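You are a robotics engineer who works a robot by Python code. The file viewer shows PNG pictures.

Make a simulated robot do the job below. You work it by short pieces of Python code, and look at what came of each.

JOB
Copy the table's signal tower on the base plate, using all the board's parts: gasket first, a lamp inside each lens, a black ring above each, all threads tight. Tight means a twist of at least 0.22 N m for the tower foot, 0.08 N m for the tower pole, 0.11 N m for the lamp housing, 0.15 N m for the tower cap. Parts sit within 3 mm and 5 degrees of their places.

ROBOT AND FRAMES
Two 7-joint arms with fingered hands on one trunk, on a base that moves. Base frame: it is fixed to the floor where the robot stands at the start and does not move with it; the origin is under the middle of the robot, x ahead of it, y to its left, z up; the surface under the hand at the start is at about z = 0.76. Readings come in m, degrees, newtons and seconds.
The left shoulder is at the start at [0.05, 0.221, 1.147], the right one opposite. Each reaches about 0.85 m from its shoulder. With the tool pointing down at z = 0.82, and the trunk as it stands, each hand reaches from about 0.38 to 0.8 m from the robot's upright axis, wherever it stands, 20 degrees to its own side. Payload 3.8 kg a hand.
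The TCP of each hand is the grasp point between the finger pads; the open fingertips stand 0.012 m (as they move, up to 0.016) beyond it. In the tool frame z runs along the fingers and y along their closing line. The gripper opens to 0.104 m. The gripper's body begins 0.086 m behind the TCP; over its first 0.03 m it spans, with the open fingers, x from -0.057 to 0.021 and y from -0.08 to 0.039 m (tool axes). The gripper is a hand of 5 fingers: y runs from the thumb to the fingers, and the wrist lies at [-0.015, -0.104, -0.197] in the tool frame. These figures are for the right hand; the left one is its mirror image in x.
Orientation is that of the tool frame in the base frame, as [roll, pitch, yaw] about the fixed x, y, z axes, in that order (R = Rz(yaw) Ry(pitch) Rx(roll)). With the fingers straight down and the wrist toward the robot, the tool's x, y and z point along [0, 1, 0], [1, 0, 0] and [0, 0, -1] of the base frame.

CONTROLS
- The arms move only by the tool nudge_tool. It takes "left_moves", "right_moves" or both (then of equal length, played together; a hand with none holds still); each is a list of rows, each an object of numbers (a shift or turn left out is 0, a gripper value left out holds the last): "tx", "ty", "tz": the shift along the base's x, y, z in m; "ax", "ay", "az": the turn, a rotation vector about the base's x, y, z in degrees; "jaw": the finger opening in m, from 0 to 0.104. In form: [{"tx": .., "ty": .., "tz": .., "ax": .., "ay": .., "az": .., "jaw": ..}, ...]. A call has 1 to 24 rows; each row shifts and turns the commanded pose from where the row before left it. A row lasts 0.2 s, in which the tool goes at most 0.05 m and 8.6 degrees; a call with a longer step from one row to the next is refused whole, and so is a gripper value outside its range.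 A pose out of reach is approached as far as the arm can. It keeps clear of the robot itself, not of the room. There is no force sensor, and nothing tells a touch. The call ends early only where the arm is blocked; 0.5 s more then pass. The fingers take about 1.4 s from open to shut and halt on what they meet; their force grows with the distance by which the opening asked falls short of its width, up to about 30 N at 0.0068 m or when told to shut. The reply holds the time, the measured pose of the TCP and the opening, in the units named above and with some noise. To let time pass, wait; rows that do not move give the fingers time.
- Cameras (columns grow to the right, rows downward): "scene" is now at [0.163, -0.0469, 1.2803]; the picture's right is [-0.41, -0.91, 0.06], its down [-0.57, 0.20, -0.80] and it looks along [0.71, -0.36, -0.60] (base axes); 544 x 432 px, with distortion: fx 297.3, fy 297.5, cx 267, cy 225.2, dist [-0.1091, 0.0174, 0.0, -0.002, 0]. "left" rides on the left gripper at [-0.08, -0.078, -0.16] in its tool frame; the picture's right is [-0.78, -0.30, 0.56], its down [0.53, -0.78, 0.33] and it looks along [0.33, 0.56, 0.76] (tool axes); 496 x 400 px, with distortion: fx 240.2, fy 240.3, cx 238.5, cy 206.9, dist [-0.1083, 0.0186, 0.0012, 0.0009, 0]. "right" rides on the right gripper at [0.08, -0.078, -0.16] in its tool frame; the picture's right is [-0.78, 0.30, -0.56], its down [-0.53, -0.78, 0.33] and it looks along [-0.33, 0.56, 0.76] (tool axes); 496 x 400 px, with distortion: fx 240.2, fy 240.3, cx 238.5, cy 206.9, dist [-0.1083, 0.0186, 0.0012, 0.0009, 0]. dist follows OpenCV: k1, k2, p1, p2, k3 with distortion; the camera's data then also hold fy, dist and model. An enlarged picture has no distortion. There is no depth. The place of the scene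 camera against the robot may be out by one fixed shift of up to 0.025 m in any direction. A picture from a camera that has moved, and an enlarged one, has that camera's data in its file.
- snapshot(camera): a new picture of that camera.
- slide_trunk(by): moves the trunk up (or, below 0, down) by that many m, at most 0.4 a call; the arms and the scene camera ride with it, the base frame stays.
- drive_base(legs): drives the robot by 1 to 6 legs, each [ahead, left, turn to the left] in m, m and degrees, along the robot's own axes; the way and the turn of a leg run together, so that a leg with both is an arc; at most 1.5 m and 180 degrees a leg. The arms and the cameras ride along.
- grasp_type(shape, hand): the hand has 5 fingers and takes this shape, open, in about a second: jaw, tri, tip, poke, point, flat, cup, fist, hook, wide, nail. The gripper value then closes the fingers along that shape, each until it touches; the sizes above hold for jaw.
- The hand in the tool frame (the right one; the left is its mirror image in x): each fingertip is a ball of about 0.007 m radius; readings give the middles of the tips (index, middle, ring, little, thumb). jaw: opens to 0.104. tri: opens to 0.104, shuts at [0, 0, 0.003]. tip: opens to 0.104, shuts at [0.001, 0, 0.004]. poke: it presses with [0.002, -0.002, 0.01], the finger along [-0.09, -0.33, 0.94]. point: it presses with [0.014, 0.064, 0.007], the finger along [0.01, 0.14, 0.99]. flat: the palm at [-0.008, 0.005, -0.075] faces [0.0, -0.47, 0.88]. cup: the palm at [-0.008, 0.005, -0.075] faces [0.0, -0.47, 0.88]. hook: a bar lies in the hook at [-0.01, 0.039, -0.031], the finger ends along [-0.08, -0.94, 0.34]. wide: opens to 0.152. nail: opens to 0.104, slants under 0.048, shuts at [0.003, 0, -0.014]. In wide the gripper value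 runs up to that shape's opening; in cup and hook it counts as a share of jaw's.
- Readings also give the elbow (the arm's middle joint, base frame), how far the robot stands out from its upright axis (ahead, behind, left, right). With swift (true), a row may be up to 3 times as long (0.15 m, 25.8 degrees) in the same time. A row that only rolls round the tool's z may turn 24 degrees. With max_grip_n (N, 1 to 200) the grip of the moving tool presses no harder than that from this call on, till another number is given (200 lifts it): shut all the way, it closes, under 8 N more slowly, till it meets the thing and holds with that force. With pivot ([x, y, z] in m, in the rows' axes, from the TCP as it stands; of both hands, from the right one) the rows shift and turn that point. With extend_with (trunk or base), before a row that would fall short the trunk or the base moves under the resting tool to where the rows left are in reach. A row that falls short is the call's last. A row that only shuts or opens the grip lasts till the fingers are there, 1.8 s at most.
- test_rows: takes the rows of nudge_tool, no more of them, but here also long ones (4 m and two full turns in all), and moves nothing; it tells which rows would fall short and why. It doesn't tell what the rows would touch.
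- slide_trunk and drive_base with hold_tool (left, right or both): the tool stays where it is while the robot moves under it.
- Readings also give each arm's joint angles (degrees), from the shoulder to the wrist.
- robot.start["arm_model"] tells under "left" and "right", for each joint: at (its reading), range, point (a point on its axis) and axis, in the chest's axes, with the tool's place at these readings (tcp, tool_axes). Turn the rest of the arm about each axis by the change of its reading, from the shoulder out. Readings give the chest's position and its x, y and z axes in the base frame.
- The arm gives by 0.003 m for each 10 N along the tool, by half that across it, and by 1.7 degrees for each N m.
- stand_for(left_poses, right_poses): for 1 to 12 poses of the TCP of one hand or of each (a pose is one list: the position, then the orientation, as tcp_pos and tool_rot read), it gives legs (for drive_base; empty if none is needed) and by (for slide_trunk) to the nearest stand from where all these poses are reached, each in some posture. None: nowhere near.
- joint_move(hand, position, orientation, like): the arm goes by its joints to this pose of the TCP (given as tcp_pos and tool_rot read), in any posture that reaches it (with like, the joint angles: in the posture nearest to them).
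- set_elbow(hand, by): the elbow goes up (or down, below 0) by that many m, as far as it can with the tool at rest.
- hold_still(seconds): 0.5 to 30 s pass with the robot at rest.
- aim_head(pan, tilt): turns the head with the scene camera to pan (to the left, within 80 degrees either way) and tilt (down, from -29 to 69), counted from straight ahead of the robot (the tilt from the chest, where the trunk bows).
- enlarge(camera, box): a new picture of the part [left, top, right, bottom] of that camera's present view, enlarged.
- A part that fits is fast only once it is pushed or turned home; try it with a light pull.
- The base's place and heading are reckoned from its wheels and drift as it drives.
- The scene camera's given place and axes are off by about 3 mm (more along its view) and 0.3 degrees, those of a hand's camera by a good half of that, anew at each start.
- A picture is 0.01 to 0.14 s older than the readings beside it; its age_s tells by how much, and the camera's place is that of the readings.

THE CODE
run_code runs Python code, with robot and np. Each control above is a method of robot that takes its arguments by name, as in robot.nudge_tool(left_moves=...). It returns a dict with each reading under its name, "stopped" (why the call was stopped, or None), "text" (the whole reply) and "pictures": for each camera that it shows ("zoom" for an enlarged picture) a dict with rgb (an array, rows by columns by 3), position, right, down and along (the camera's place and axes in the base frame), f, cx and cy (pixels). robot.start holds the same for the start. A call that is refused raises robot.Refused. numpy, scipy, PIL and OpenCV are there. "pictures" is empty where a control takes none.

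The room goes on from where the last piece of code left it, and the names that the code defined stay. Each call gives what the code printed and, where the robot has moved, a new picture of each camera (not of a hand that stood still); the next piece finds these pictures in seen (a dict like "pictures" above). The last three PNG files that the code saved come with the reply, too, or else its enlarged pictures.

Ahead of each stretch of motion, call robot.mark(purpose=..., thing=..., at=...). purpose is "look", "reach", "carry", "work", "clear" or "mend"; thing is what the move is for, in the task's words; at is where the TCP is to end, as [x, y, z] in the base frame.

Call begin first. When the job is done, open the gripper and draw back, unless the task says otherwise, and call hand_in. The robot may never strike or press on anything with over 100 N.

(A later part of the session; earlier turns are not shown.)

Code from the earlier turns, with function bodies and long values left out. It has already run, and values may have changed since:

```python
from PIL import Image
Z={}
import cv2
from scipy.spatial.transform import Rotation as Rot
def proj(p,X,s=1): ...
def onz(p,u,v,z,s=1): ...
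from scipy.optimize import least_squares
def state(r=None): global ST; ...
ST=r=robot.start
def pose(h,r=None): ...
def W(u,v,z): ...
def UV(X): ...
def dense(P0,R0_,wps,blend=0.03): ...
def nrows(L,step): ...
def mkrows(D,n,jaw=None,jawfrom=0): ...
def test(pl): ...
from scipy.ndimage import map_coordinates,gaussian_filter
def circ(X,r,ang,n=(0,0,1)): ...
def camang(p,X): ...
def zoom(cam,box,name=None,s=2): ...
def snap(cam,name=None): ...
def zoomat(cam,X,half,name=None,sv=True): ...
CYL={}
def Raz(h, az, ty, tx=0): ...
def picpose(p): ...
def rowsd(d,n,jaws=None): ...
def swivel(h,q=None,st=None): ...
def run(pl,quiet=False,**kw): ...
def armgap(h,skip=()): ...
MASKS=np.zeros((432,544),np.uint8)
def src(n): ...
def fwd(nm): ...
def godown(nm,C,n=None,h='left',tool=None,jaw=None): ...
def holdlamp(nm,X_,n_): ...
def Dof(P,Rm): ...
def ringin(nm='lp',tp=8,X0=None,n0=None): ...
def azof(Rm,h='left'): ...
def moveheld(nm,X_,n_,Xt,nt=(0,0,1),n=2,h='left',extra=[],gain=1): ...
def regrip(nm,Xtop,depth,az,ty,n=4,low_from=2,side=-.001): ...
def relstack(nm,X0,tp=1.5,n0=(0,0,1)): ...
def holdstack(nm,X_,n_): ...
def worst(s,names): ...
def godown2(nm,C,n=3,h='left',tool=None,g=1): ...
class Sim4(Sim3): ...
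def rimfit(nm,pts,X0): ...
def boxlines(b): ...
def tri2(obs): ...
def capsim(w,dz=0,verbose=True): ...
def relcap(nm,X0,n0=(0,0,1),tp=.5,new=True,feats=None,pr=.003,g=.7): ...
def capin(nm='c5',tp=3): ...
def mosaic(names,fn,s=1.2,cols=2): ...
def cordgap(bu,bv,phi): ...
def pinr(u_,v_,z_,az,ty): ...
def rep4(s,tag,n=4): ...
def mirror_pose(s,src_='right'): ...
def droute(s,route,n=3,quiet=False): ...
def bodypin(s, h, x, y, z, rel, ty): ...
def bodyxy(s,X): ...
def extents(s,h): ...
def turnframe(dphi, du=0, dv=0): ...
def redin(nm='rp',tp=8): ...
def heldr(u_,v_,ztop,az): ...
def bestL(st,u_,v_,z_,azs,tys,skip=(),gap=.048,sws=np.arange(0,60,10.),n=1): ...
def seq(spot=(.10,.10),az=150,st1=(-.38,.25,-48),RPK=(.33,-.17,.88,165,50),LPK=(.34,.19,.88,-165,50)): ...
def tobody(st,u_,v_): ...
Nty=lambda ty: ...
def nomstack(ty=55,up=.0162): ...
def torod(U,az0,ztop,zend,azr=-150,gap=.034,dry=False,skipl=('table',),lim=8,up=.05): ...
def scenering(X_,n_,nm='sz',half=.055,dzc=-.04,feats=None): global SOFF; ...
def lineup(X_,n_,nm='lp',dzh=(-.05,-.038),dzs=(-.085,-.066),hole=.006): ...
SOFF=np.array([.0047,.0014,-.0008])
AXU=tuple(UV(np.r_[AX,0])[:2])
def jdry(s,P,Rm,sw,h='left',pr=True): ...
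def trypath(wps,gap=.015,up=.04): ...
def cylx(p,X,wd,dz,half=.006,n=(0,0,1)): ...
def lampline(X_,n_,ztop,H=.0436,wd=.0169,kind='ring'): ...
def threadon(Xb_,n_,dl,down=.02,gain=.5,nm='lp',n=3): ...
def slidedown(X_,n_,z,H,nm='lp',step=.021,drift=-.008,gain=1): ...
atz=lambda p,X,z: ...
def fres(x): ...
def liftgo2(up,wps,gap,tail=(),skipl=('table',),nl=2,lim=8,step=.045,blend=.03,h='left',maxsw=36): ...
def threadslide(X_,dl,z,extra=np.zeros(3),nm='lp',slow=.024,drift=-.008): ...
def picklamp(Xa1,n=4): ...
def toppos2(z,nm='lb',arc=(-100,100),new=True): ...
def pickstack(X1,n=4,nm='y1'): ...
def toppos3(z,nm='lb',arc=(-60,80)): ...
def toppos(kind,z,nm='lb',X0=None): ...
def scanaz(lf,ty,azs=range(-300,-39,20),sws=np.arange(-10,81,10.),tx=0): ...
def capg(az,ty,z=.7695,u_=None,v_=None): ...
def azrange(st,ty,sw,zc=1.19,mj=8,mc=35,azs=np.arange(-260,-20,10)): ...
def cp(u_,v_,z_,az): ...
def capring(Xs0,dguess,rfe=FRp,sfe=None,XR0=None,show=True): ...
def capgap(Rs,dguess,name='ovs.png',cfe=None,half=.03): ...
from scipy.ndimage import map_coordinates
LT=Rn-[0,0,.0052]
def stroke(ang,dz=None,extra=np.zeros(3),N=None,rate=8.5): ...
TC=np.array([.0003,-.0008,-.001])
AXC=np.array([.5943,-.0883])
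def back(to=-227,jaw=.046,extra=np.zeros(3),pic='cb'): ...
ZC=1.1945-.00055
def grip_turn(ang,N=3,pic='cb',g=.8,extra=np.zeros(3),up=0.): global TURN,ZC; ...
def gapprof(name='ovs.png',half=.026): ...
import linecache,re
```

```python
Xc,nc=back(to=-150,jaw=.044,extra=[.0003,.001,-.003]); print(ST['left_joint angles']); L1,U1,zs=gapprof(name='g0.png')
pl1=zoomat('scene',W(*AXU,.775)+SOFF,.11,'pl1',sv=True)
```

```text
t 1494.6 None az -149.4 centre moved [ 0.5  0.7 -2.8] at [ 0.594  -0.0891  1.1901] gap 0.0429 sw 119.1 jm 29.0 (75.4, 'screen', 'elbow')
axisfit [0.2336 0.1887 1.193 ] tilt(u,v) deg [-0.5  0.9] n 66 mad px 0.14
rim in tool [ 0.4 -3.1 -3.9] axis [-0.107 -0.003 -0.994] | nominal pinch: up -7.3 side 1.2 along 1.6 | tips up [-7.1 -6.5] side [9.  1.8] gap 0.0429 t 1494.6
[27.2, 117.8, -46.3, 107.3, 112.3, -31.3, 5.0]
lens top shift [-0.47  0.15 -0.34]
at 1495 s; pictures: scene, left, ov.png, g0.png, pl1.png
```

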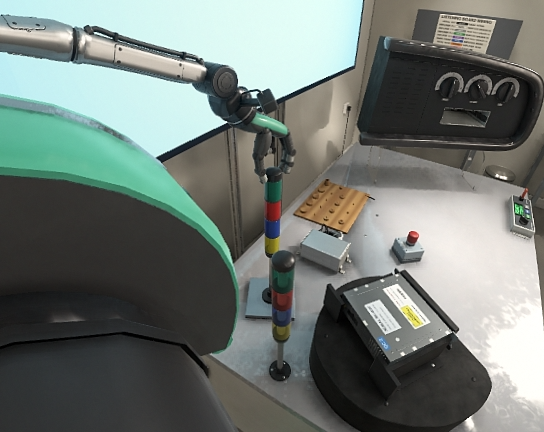

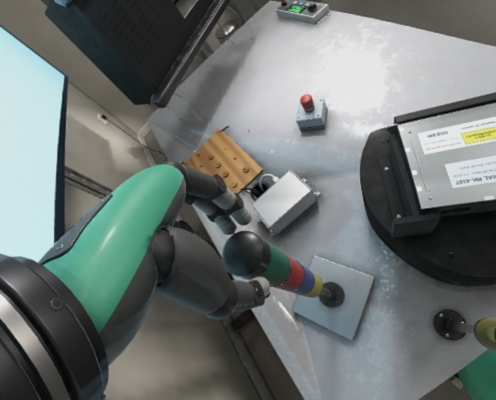

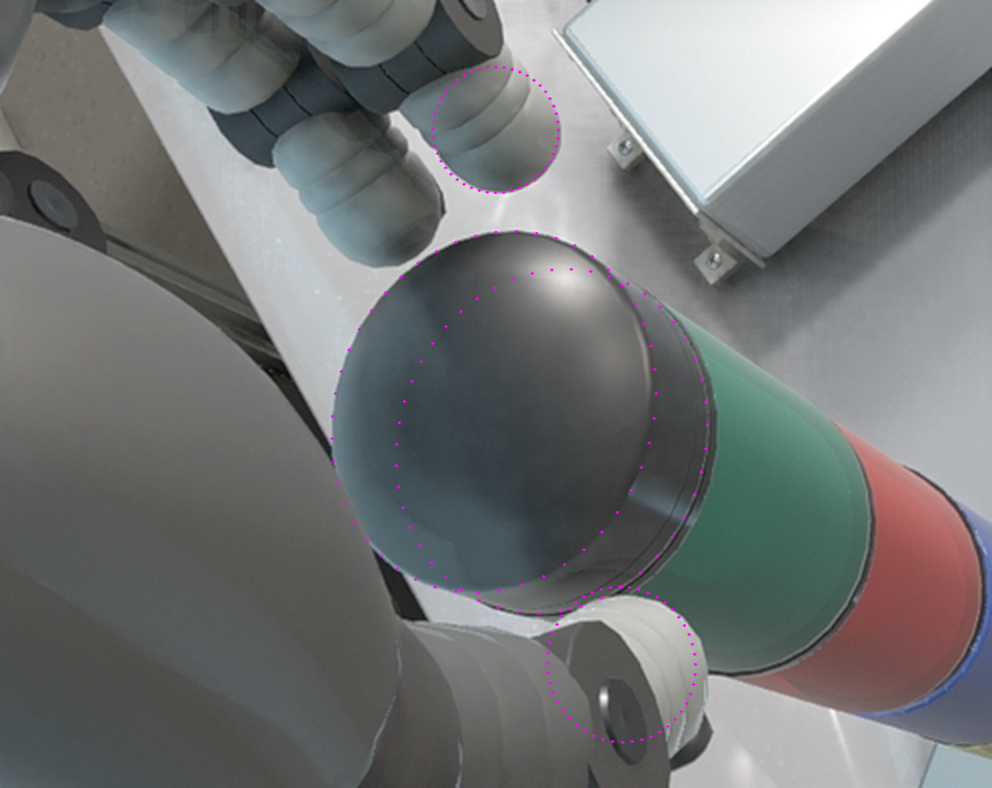

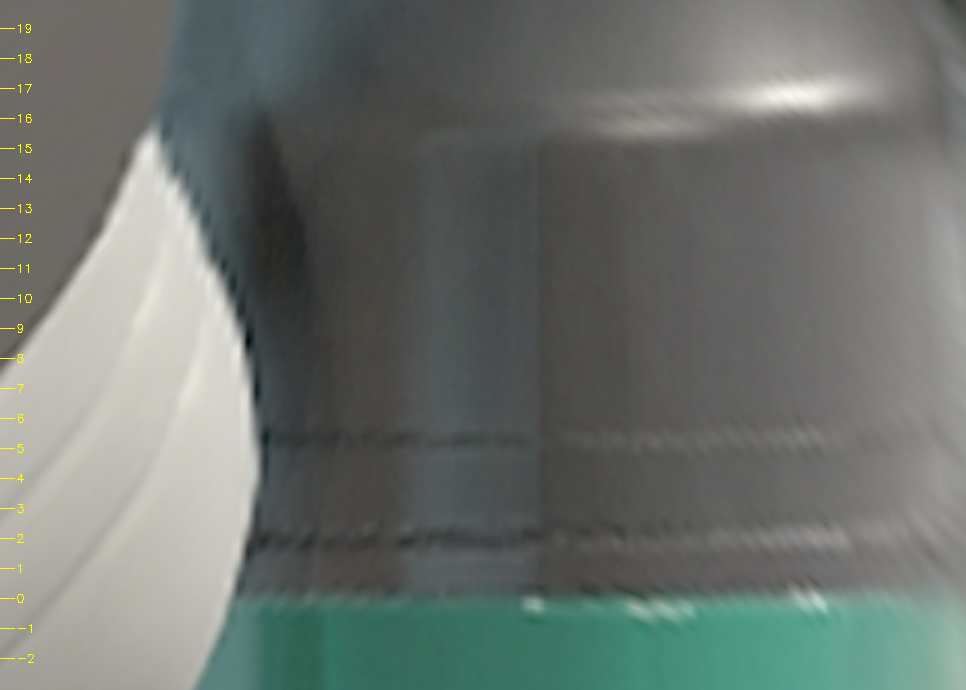

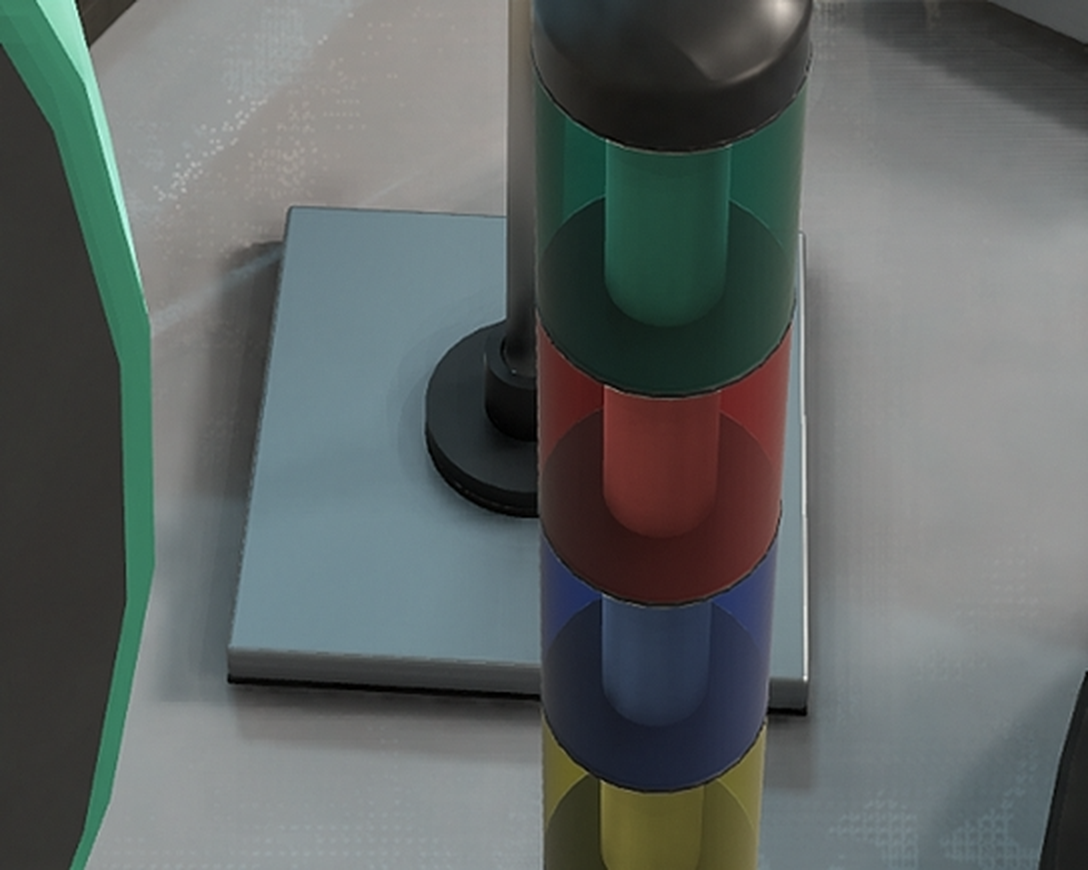

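```python
P_,R_=picpose('cb'); C_=P_+R_@TC; d1=Xc-C_; d2=np.r_[AXC,ZC]-C_; d=(d1+d2)/2; d[2]=.0003; print((d1*1e3).round(1),(d2*1e3).round(1))
r=robot.nudge_tool(left_moves=[dict(tx=float(d[0]),ty=float(d[1]),tz=float(d[2]),jaw=.04),dict(jaw=0.),dict()],max_grip_n=12); state(r); print(r['time'],r['left_finger_gap'],r['left_fingertips'])
L1,U1,zs=gapprof(name='g0.png'); Xc,nc=capin('t0',tp=.5)
def plateshift(a,b):
    ga,gb=[cv2.cvtColor(Z[k]['rgb'],cv2.COLOR_RGB2GRAY) for k in (a,b)]; pts=np.array([[[290,208]],[[230,646]],[[229,680]],[[806,684]]],np.float32)/2
    q2,st_,er=cv2.calcOpticalFlowPyrLK(ga,gb,pts,None,winSize=(21,21)); print('plate corners moved mm',[((onz(Z[b],*q,.775)-onz(Z[a],*p,.775))[:2]*1e3).round(1).tolist() for p,q in zip(pts[:,0],q2[:,0])])
zoomat('scene',W(*AXU,.775)+SOFF,.11,'pl2',sv=False); plateshift('pl1','pl2')
```

```text
[-1.4  1.9  2.9] [ 0.3  0.8 -0.1]
1496.0 0.0298 [[-0.0096, 0.0218, 0.0038], [0.0076, 0.0223, 0.0037], [0.0247, -0.0066, -0.0588], [0.0359, -0.0074, -0.0653], [0.0, -0.0229, 0.003]]
lens top shift [-0.2  -0.31  0.03]
axisfit [0.2338 0.1899 1.1911] tilt(u,v) deg [1.4 0.5] n 65 mad px 0.31
rim in tool [ 0.2  0.  -2.9] axis [-0.091  0.028 -0.995] | nominal pinch: up -6.4 side 0.8 along -1.5 | tips up [-5.2 -6.5] side [10.3  0.7] gap 0.0298 t 1496.0
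plate corners moved mm [[0.1, 0.0], [0.1, -0.0], [0.0, 0.0], [0.0, 0.0]]
at 1496 s; pictures: scene, left, g0.png, ov.png
```

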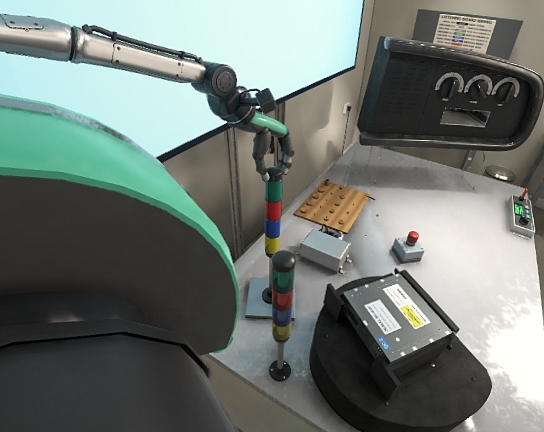

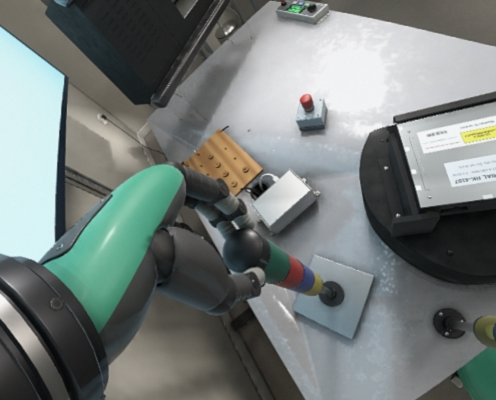

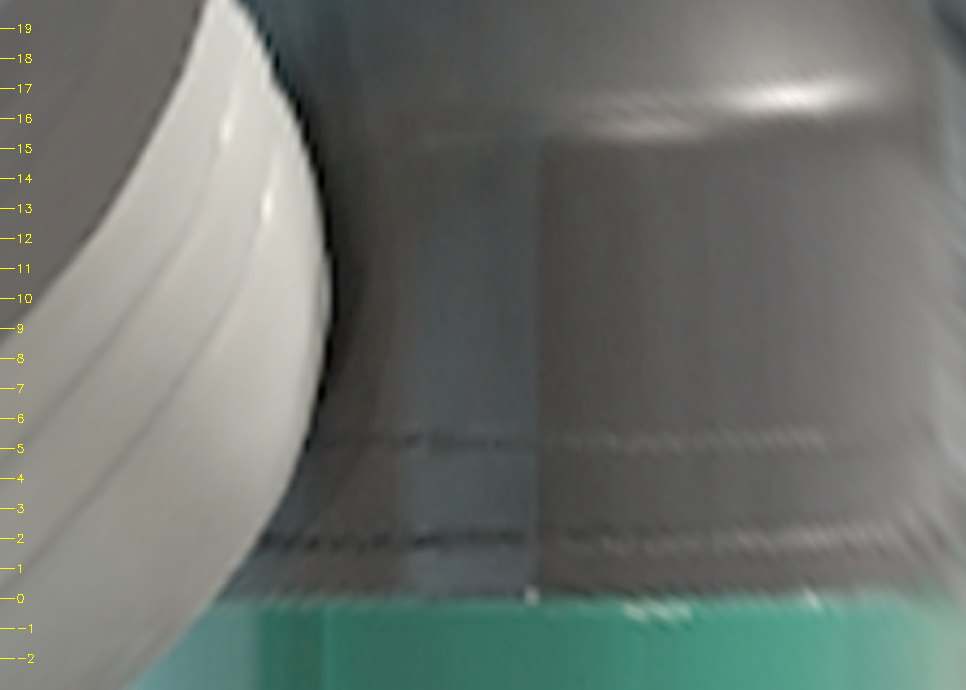

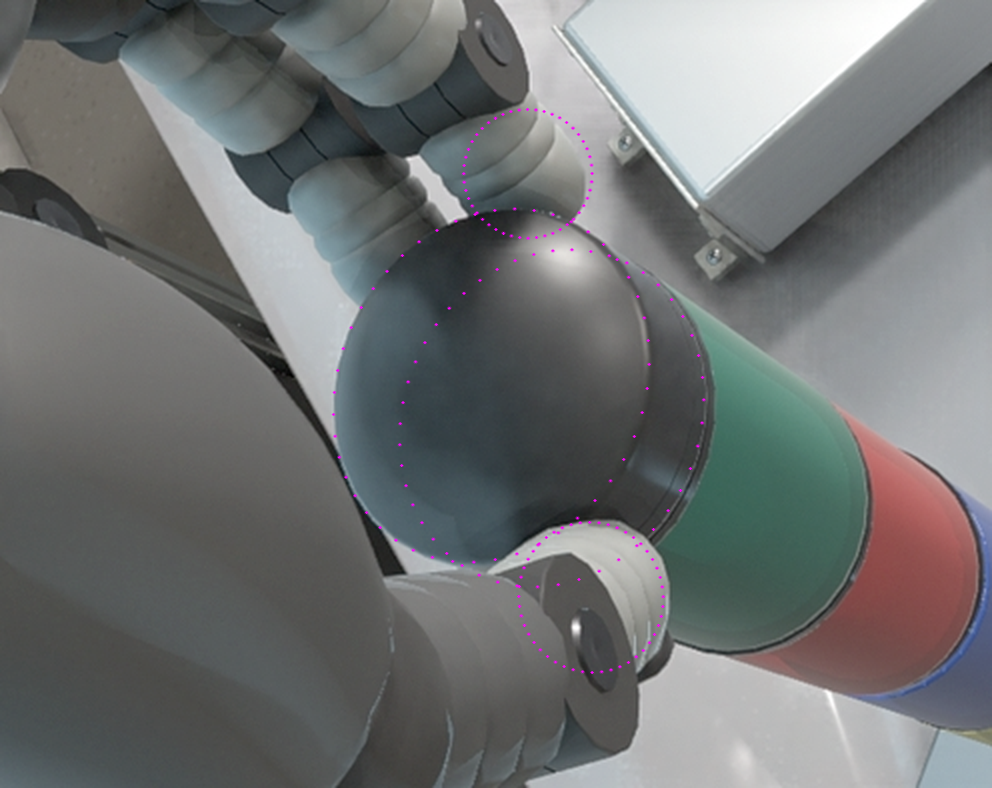

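```python
HB=[170,160,319,310]
def handpic(nm): Z[nm]=zoom('left',HB); Z[nm+'f']=snap('left'); Z[nm+'s']=snap('scene'); return Z[nm]
def groove(U):
    g=U[:,135:175].astype(float).mean((1,2)); g=gaussian_filter(g,2)-gaussian_filter(g,12); z=zs[::-1]; m=(z>.0045)&(z<.0062); i=np.where(m)[0][g[m].argmin()]; return z[i]*1e3
handpic('h0'); print('groove',groove(U1)); TT=0
def tstep(ang,nm,rate=4):
    global TT
    r=stroke(ang,rate=rate,dz=-.0001); TT+=ang; L1,U1,zs_=gapprof(name='g1.png'); print('TT',TT,'groove %.2f'%groove(U1),'tips',np.array(r['left_fingertips'])[[0,1,4]].tolist())
    zoomat('scene',W(*AXU,.775)+SOFF,.11,'pl2',sv=False); plateshift('pl1','pl2'); handpic(nm)
    im=np.hstack([Z['h0']['rgb'],Z[nm]['rgb']]); Image.fromarray(im).resize((im.shape[1]*3//2,im.shape[0]*3//2),Image.LANCZOS).save('cmp.png')
tstep(20,'h1')
```

```text
groove 5.2000000000000215
t 1497.8 None az -129.9 centre moved [1.7 2.2 0.4] at [ 0.5934 -0.0856  1.1895] gap 0.0295 sw 108.6 jm 37.0 (61.4, 'screen', 'elbow')
lens top shift [-0.48  0.35 -0.12]
TT 20 groove 5.25 tips [[-0.0095, 0.0207, 0.0045], [0.0087, 0.0205, 0.0034], [-0.0019, -0.0222, 0.0025]]
plate corners moved mm [[-0.0, 0.0], [0.1, -0.1], [-0.0, 0.0], [0.1, -0.0]]
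at 1498 s; pictures: scene, left, g1.png, cmp.png
```

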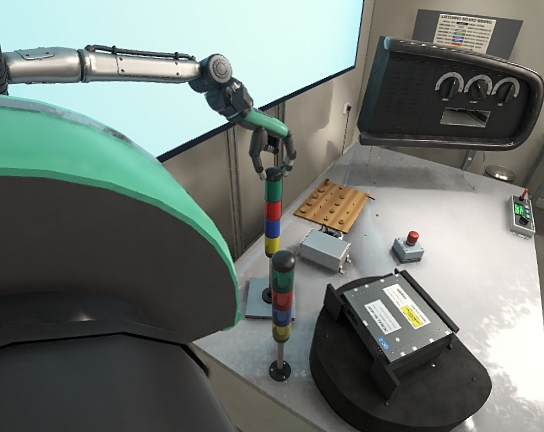

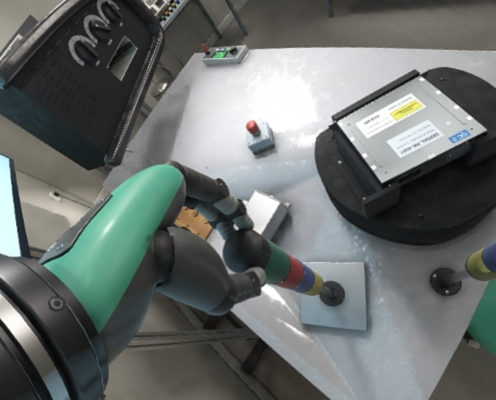

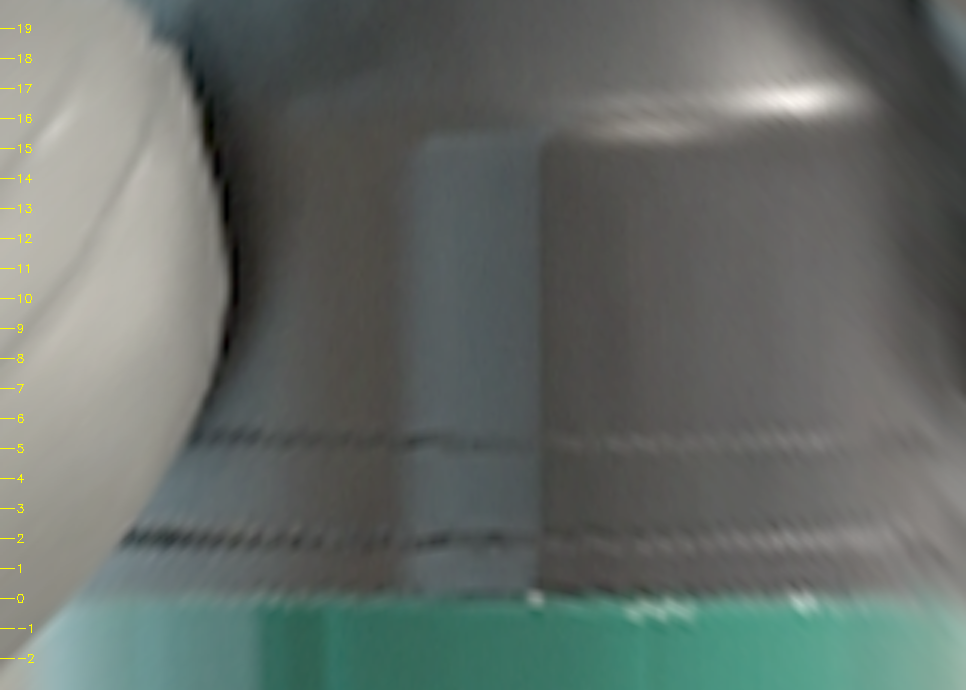

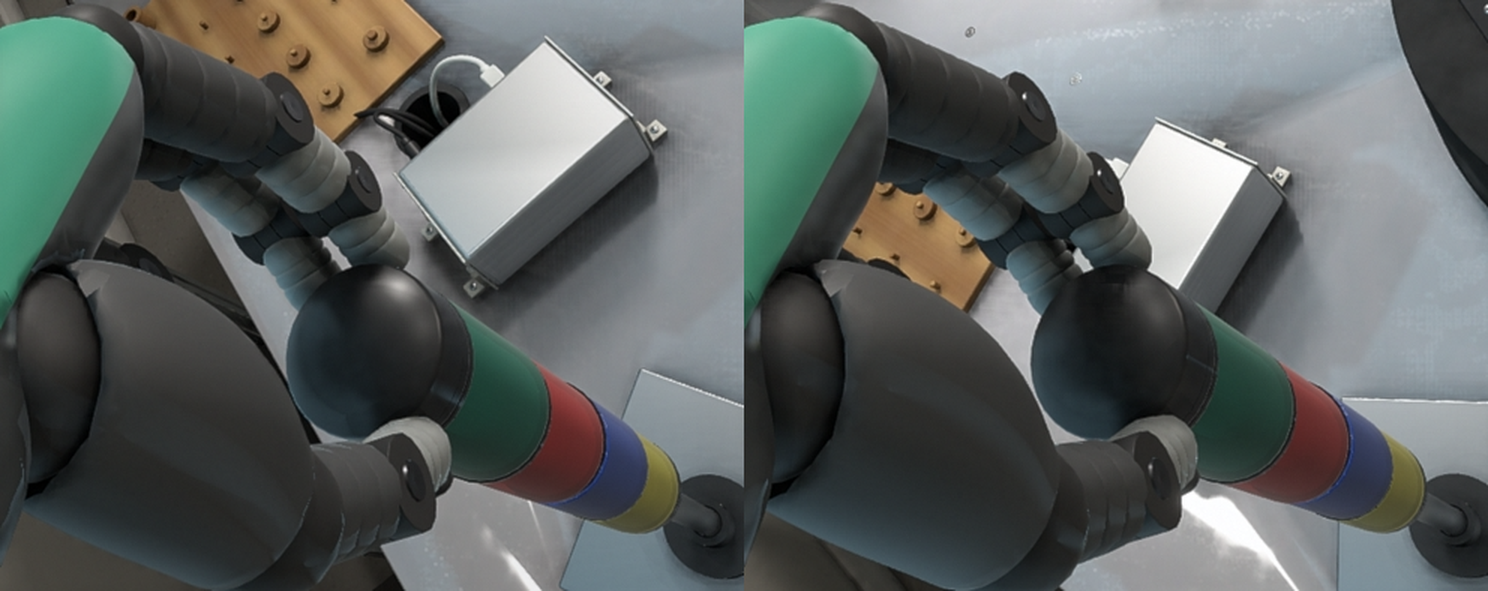

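```python
def fingerdef(a,b):
    ga,gb=[cv2.createCLAHE(3,(4,4)).apply(cv2.cvtColor(Z[k]['rgb'],cv2.COLOR_RGB2GRAY)) for k in (a,b)]
    pts={'thumb joint':(413,478),'thumb mid':(345,500),'index dip':(362,182),'index pip':(290,105),'middle':(262,238),'palm':(70,300)}; out={}
    for k,(x,y) in pts.items():
        p=np.array([[[x/1.5,y/1.5]]],np.float32); q,st_,er=cv2.calcOpticalFlowPyrLK(ga,gb,p,None,winSize=(21,21),maxLevel=1); out[k]=(q-p)[0,0].round(1).tolist()
    print(out)
fingerdef('h0','h1')
tstep(16,'h2'); fingerdef('h0','h2')
```

```text
{'thumb joint': [0.8999999761581421, -1.7000000476837158], 'thumb mid': [-2.200000047683716, -10.5], 'index dip': [-1.2999999523162842, 0.5], 'index pip': [-1.2000000476837158, -0.4000000059604645], 'middle': [-0.5, 2.4000000953674316], 'palm': [0.4000000059604645, 0.699999988079071]}
t 1499.4 None az -113.9 centre moved [-0.4 -1.9 -0.6] at [ 0.5931 -0.0875  1.1889] gap 0.0309 sw 102.5 jm 34.0 (60.9, 'screen', 'elbow')
lens top shift [-0.19  0.03 -0.57]
TT 36 groove 5.25 tips [[-0.0095, 0.0207, 0.0045], [0.0087, 0.0205, 0.0034], [-0.0008, -0.022, 0.0025]]
plate corners moved mm [[-0.1, -0.0], [0.0, -0.1], [-0.1, -0.0], [-0.1, -0.0]]
{'thumb joint': [0.699999988079071, 0.10000000149011612], 'thumb mid': [-7.300000190734863, -22.100000381469727], 'index dip': [-1.5, -0.5], 'index pip': [-0.699999988079071, -0.30000001192092896], 'middle': [-1.100000023841858, 2.700000047683716], 'palm': [-0.30000001192092896, -1.100000023841858]}
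at 1499 s; pictures: scene, left, g1.png, cmp.png
```

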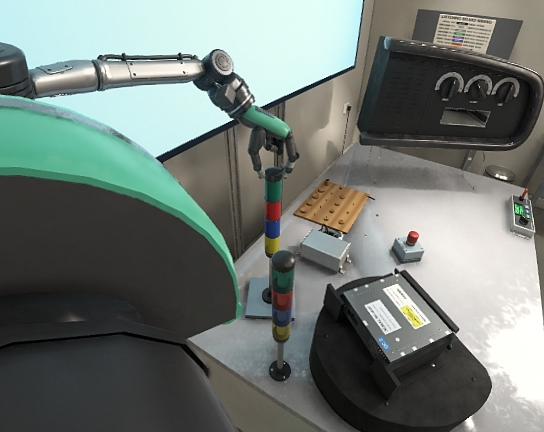

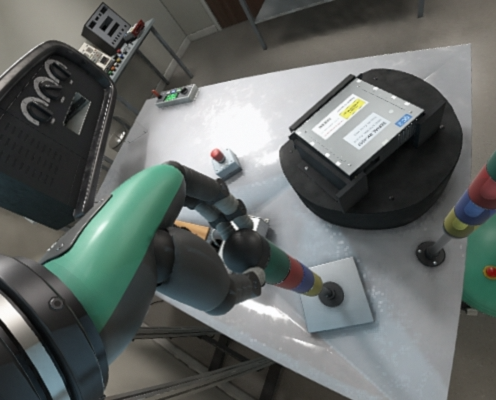

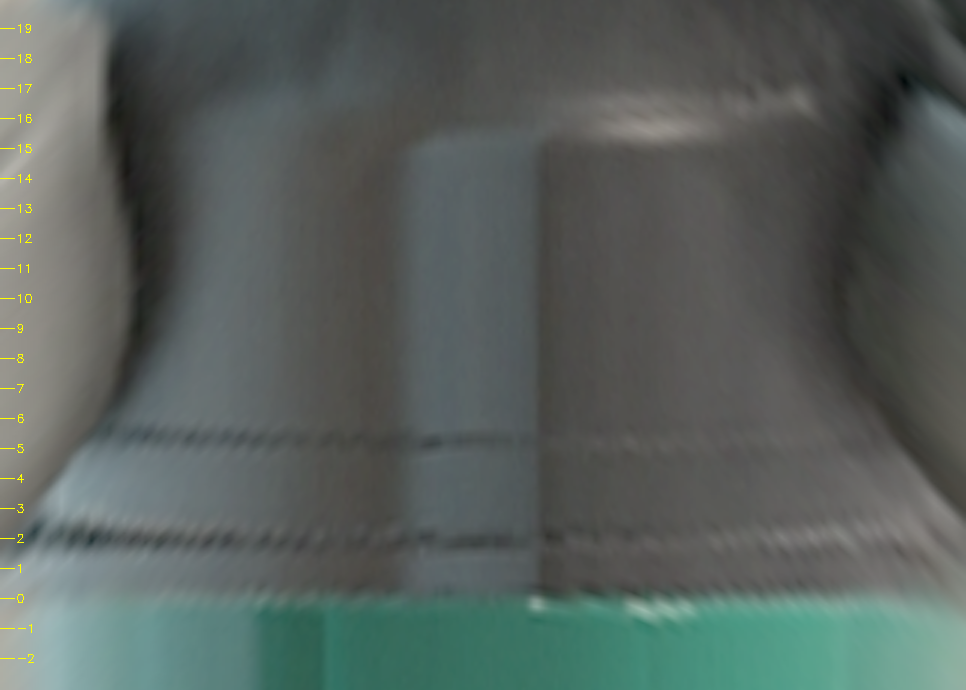

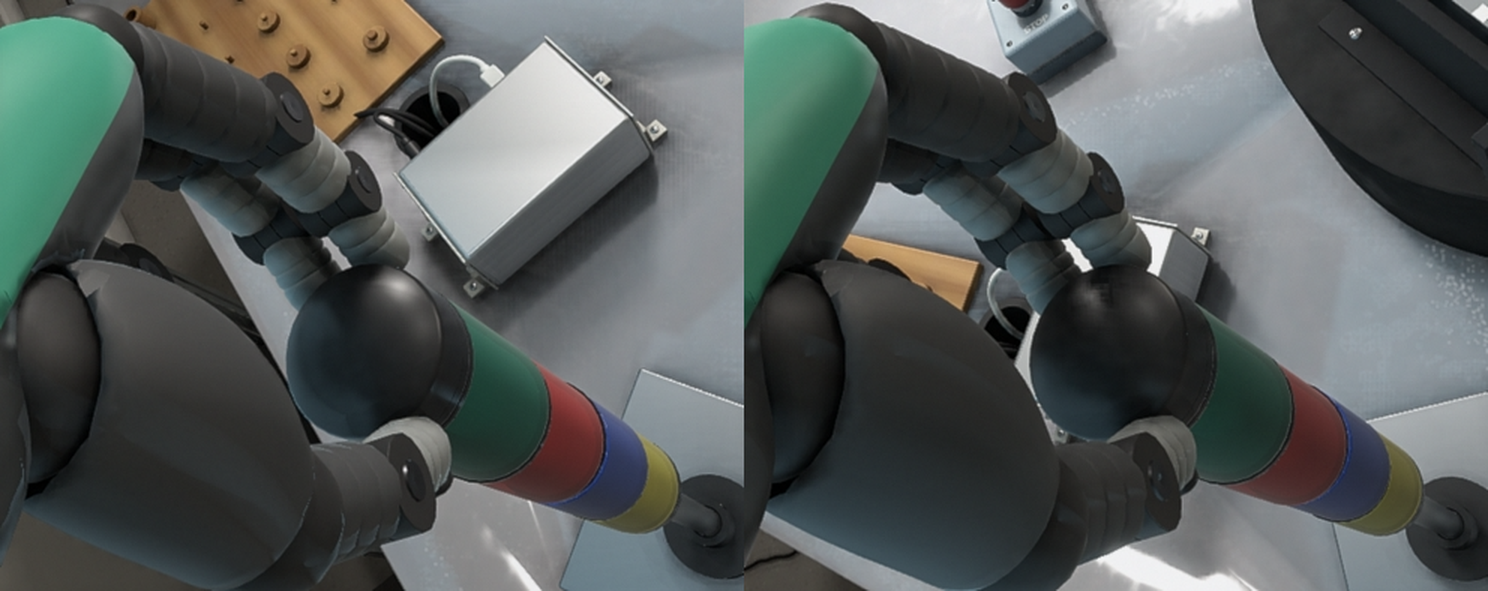

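```python
def handmask():
    m=np.zeros((400,496),np.uint8); cv2.fillPoly(m,[np.array([(150,95),(465,50),(455,240),(440,395),(345,395),(345,270),(280,235),(255,195),(200,150),(130,160)])],255); return m
def camrot(pa,pb,mask,zplane=.79):
    ga,gb=[cv2.createCLAHE(3,(6,6)).apply(cv2.cvtColor(p['rgb'],cv2.COLOR_RGB2GRAY)) for p in (pa,pb)]
    pts=cv2.goodFeaturesToTrack(cv2.GaussianBlur(ga,(0,0),1),300,.02,6,mask=mask); q2,st_,er=cv2.calcOpticalFlowPyrLK(ga,gb,pts,None,winSize=(21,21),maxLevel=2)
    m=st_[:,0]==1; A=np.array([onz(pa,*q_,zplane) for q_ in pts[m,0]]); B=q2[m,0]; c=pa['position']
    def f(x): return np.r_[(proj(pa,c+Rot.from_rotvec(x[:3]).apply(A-c)+x[3:])-B).ravel(),x[3:]/.002*.1]
    s=least_squares(f,np.zeros(6),loss='cauchy',f_scale=.15,x_scale=[.01]*3+[.002]*3)
    print('camera turned (deg, base xyz)',-np.degrees(s.x[:3]).round(3),'moved mm',(-s.x[3:]*1e3).round(2),'n',len(A),'mad %.2f'%np.median(abs(s.fun))); return -np.degrees(s.x[:3])
ms=np.zeros((432,544),np.uint8); ms[20:425,310:540]=255
def release2(jaw=.044):
    pa=snap('left'); sa=snap('scene'); handpic('ra'); r=robot.nudge_tool(left_moves=[dict(jaw=jaw)]); state(r); pb=snap('left'); sb=snap('scene'); print(r['time'],r['left_finger_gap'])
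    a=camrot(pa,pb,handmask()); b=camrot(sa,sb,ms); print('twist about %.2f N m (hand alone %.2f)'%(-(a[2]-b[2])/1.7,-a[2]/1.7)); return pa,pb,sa,sb
RB=release2()
L1,U1,zs=gapprof(name='g1.png'); print(groove(U1)); zoomat('scene',W(*AXU,.775)+SOFF,.11,'pl2',sv=False); plateshift('pl1','pl2')
```

```text
1500.8 0.0445
camera turned (deg, base xyz) [-0.036 -0.044 -0.514] moved mm [-0.19  0.64 -0.68] n 123 mad 0.07
camera turned (deg, base xyz) [-0.008 -0.005 -0.004] moved mm [-0.14  0.19 -0.02] n 292 mad 0.02
twist about 0.30 N m (hand alone 0.30)
lens top shift [-0.2   0.21 -0.54]
5.250000000000021
plate corners moved mm [[0.0, -0.0], [-0.0, -0.0], [-0.0, 0.0], [0.0, -0.0]]
at 1501 s; pictures: scene, left, g1.png
```

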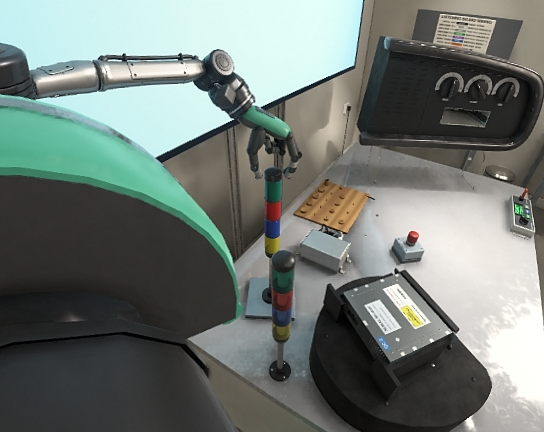

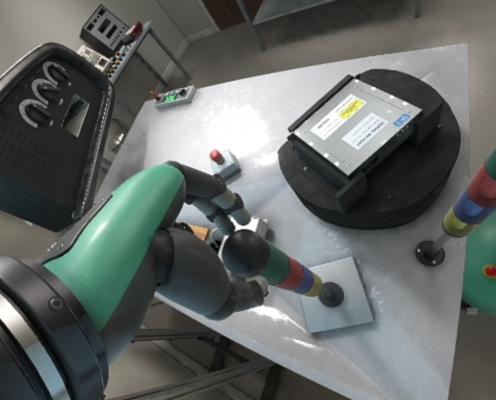

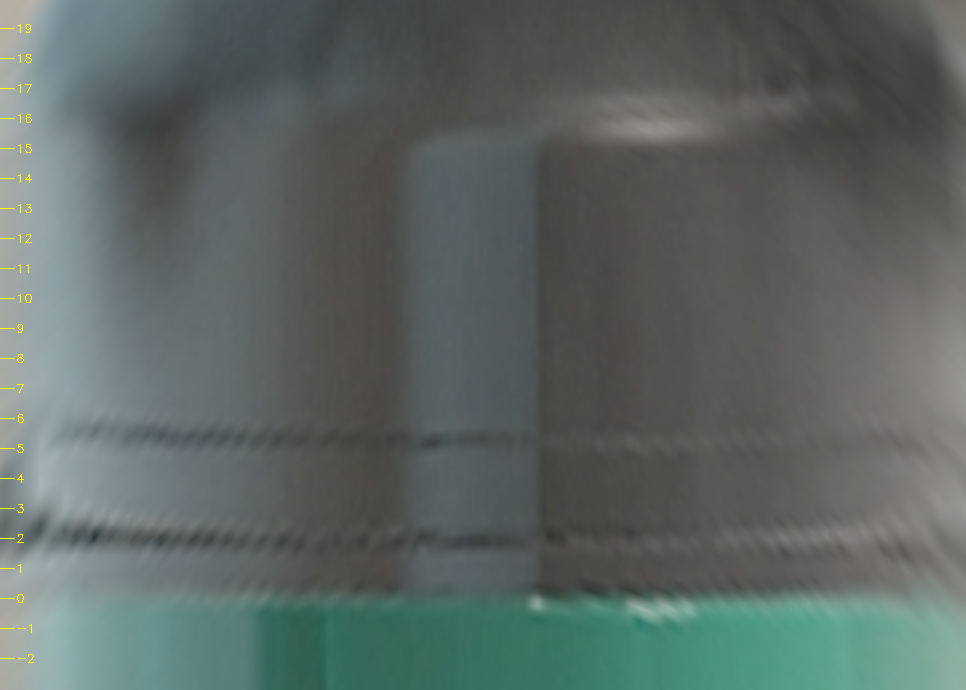

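```python
CYL['stack']=(AXU[0],AXU[1],.0185,.95,1.194); CYL['capd']=(AXU[0],AXU[1],.012,1.19,1.201); CYL.pop('rod',None); TOW=('stack','capd','housing','pole')
P0,R0=pose('left'); goal=(W(.25,.29,1.34),Raz('left',-125,25))
s=Sim4(held={},gap=.045,shape='tri',skip=TOW); s.arms('up',left=[(P0+[0,0,.04],R0)]); rep4(s,'up',3); s.skip=(); s.gap=.08
s.arms('go',blend=.04,left=[(P0+[0,0,.08],R0),goal]); rep4(s,'go',4); s.arep(3)
top=(P0+[0,0,.036],R0); d_=dense(*top,[(P0+[0,0,.08],R0),goal],.04); r2=mkrows(d_,nrows(d_[2][-1],.04),None)
for r_ in r2: r_['jaw']=.08
rows=rowsd(top[0]-P0,2)+r2; t_=test({'left_moves':rows}); print(len(rows),t_[:60])
```

```text
up err 0.0002 [(55.3, 'cab', '', 'base'), (60.8, 'screen', 'l', 'elbow'), (126.8, 'turn', 'r', 'tip')] self {'l': 284.2, 'r': -2.5} sw 98.3 -4.0 L [0.23 0.19 1.23] [ 44. 103. -47.  89. 129. -63. -44.] R [-0.08  0.8   0.99]
go err 0.0000 [(46.9, 'capd', 'l', 'tip'), (49.0, 'stack', 'l', 'tip'), (55.3, 'cab', '', 'base'), (61.0, 'screen', 'l', 'elbow')] self {'l': 283.3, 'r': -2.5} sw 88.7 -4.0 L [0.25 0.29 1.34] [ 38. 102. -24. 100. 114. -61.  21.] R [-0.08  0.8   0.99]
   arm: [(60.8, 'screen', 'elbow', 'up'), (167.4, 'capd', 'wr', 'up'), (170.9, 'stack', 'wr', 'up')] sw (88.7, 101.4) jm (34, np.int64(5))
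11 every row is in reach
left fingertips at the last pose, as n
at 1501 s; pictures: scene
```

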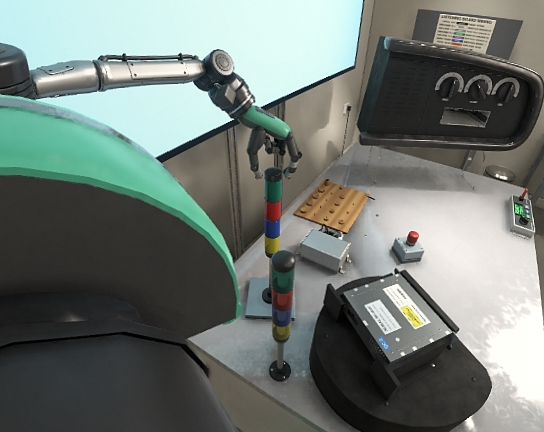

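```python
robot.mark(purpose='clear',thing='tower cap',at=goal[0].round(3).tolist())
r=run({'left_moves':rows},quiet=True); print(UV(r['left_tcp_pos']),r['left_finger_gap'],swivel('left'),armgap('left'),r['time'])
zoomat('scene',W(*AXU,1.09)+SOFF,.135,'f1',sv=True); zoomat('scene',W(.12,.28,.93),.33,'f2',sv=True); zoomat('left',W(*AXU,.86),.2,'f3',sv=True)
```

```text
[0.2498 0.2882 1.3399] 0.0778 (89.0, 0.217) [(64.9, 'screen', 'elbow'), (234.3, 'model', 'shoulder')] 1503.6
at 1504 s; pictures: scene, left, f1.png, f2.png, f3.png
```

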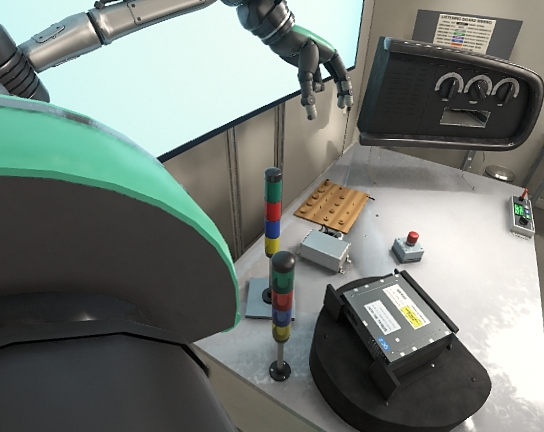

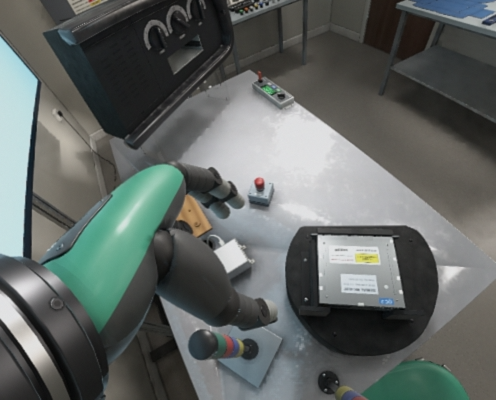

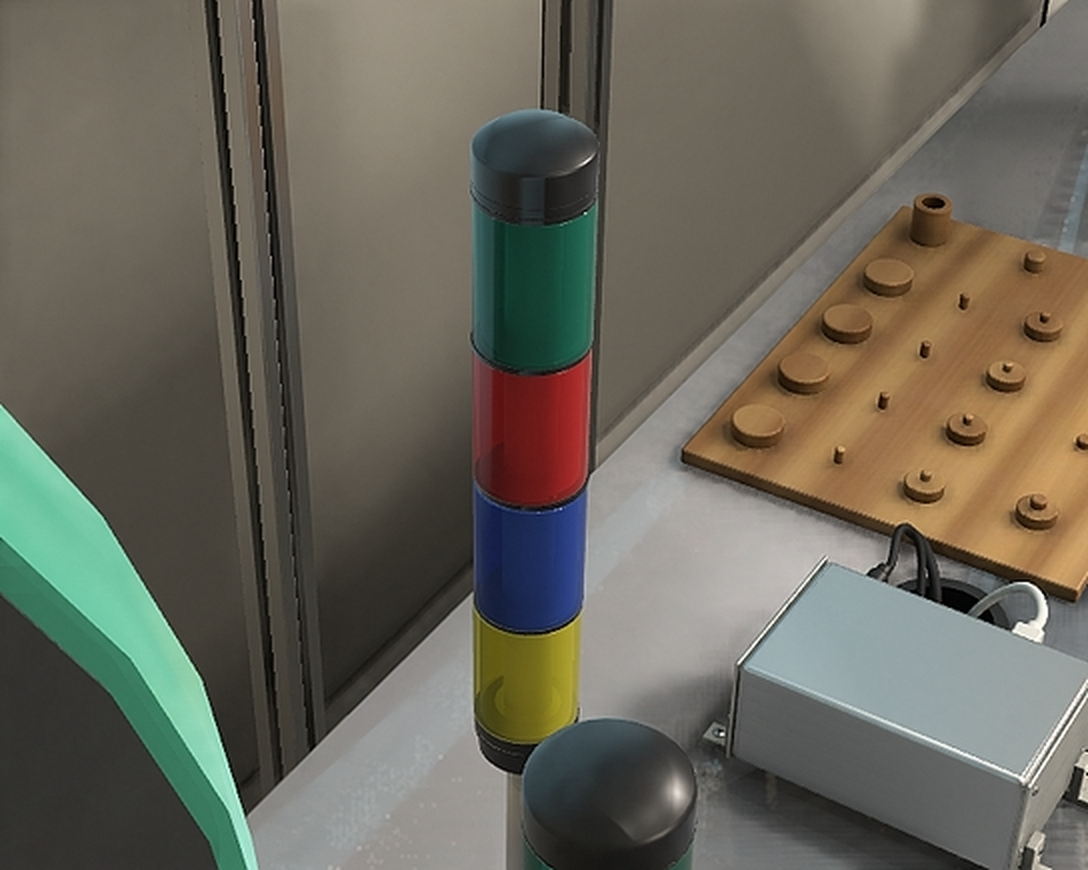

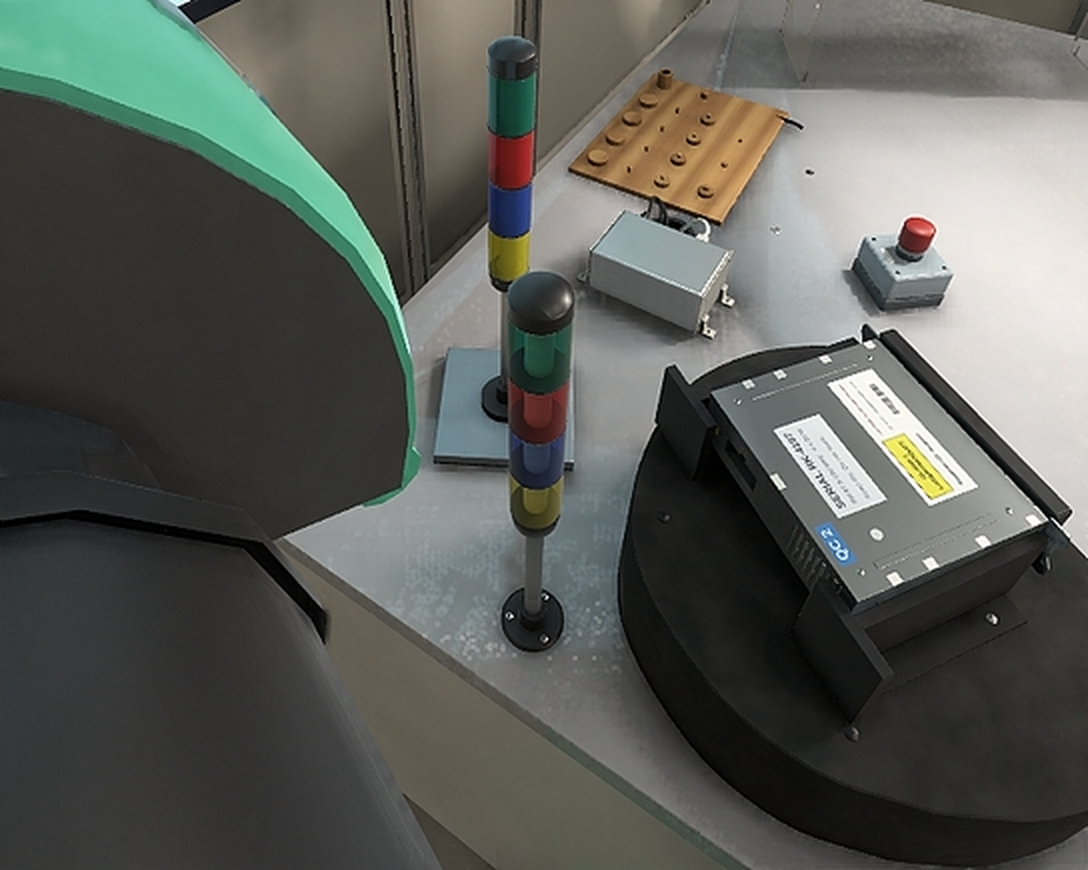

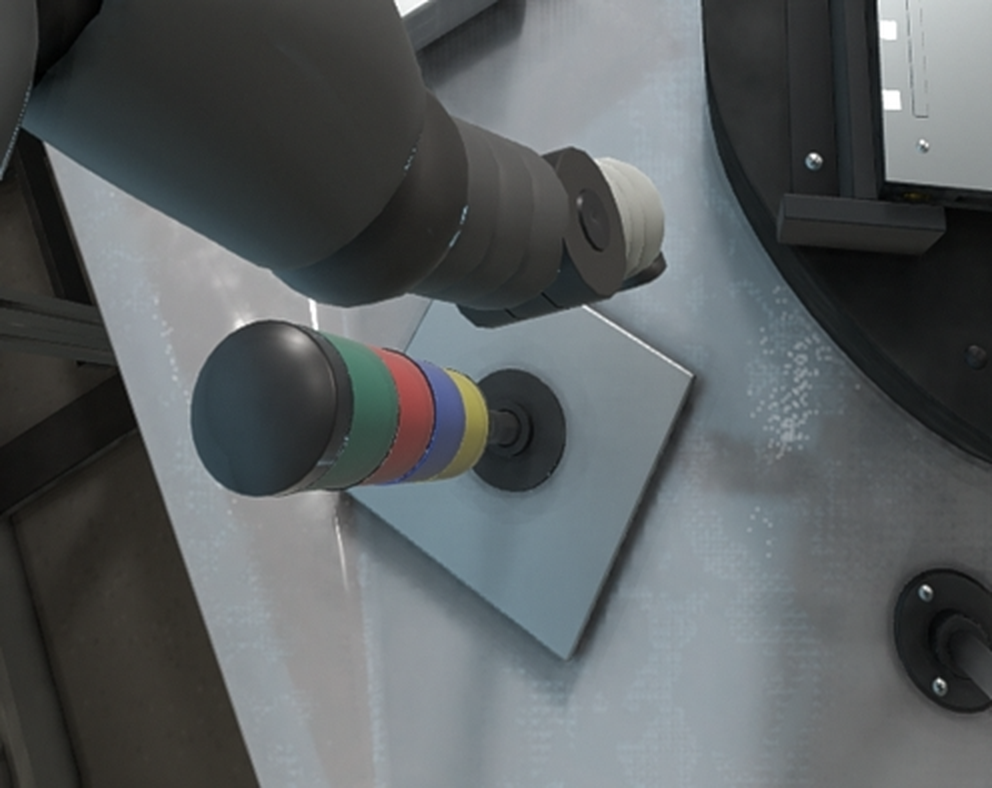

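```python
Ls=LT.copy()
for cam,nm_,Lc in [('scene','f1',Ls)]:
    for name_,z0,z1 in [('cap',.004,.013),('green',-.042,-.01),('red',-.094,-.062),('blue',-.145,-.114),('yellow',-.195,-.166)]:
        m_,d__=cylx(nm_,Lc,.0364,(z0,z1),half=.003); print(name_,'lateral mm %.1f'%((d__-m_@Lc)*1e3))
# heights of the seams, measured on the axis
p=Z['f1']; zz=np.arange(-.24,.0,.0002); a_=camang(p,Ls)+np.radians(np.arange(-40,10,2.)); col=[]
for z in zz:
    q=proj(p,circ(Ls+[0,0,z],.0182,a_)); col.append([map_coordinates(p['rgb'][...,k].astype(float),[q[:,1],q[:,0]],order=1).mean() for k in range(3)])
col=np.array(col); sat=col.max(1)-col.min(1); from scipy.signal import find_peaks
pk,_=find_peaks(-gaussian_filter(sat,2),prominence=20); print('seams below green top mm',(zz[pk]*1e3).round(1))
zoomat('scene',W(.82,.2,.77),.2,'f4',sv=True); zoomat('scene',W(*AXU,.99)+SOFF,.05,'f5',sv=True); zoomat('scene',W(.059,.3245,1.0)+SOFF,.07,'f6',sv=True)
```

```text
cyl off -1.6 width 37.2 score 32
cap lateral mm 1.6
   cyl off -0.2 width 36.4 score 25
green lateral mm 0.2
   cyl off -0.0 width 36.3 score 24
red lateral mm 0.0
   cyl off 0.1 width 36.4 score 39
blue lateral mm -0.1
   cyl off 0.5 width 35.9 score 41
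yellow lateral mm -0.5
seams below green top mm [-153.6 -102.   -50.6]
at 1504 s; pictures: f4.png, f5.png, f6.png
```

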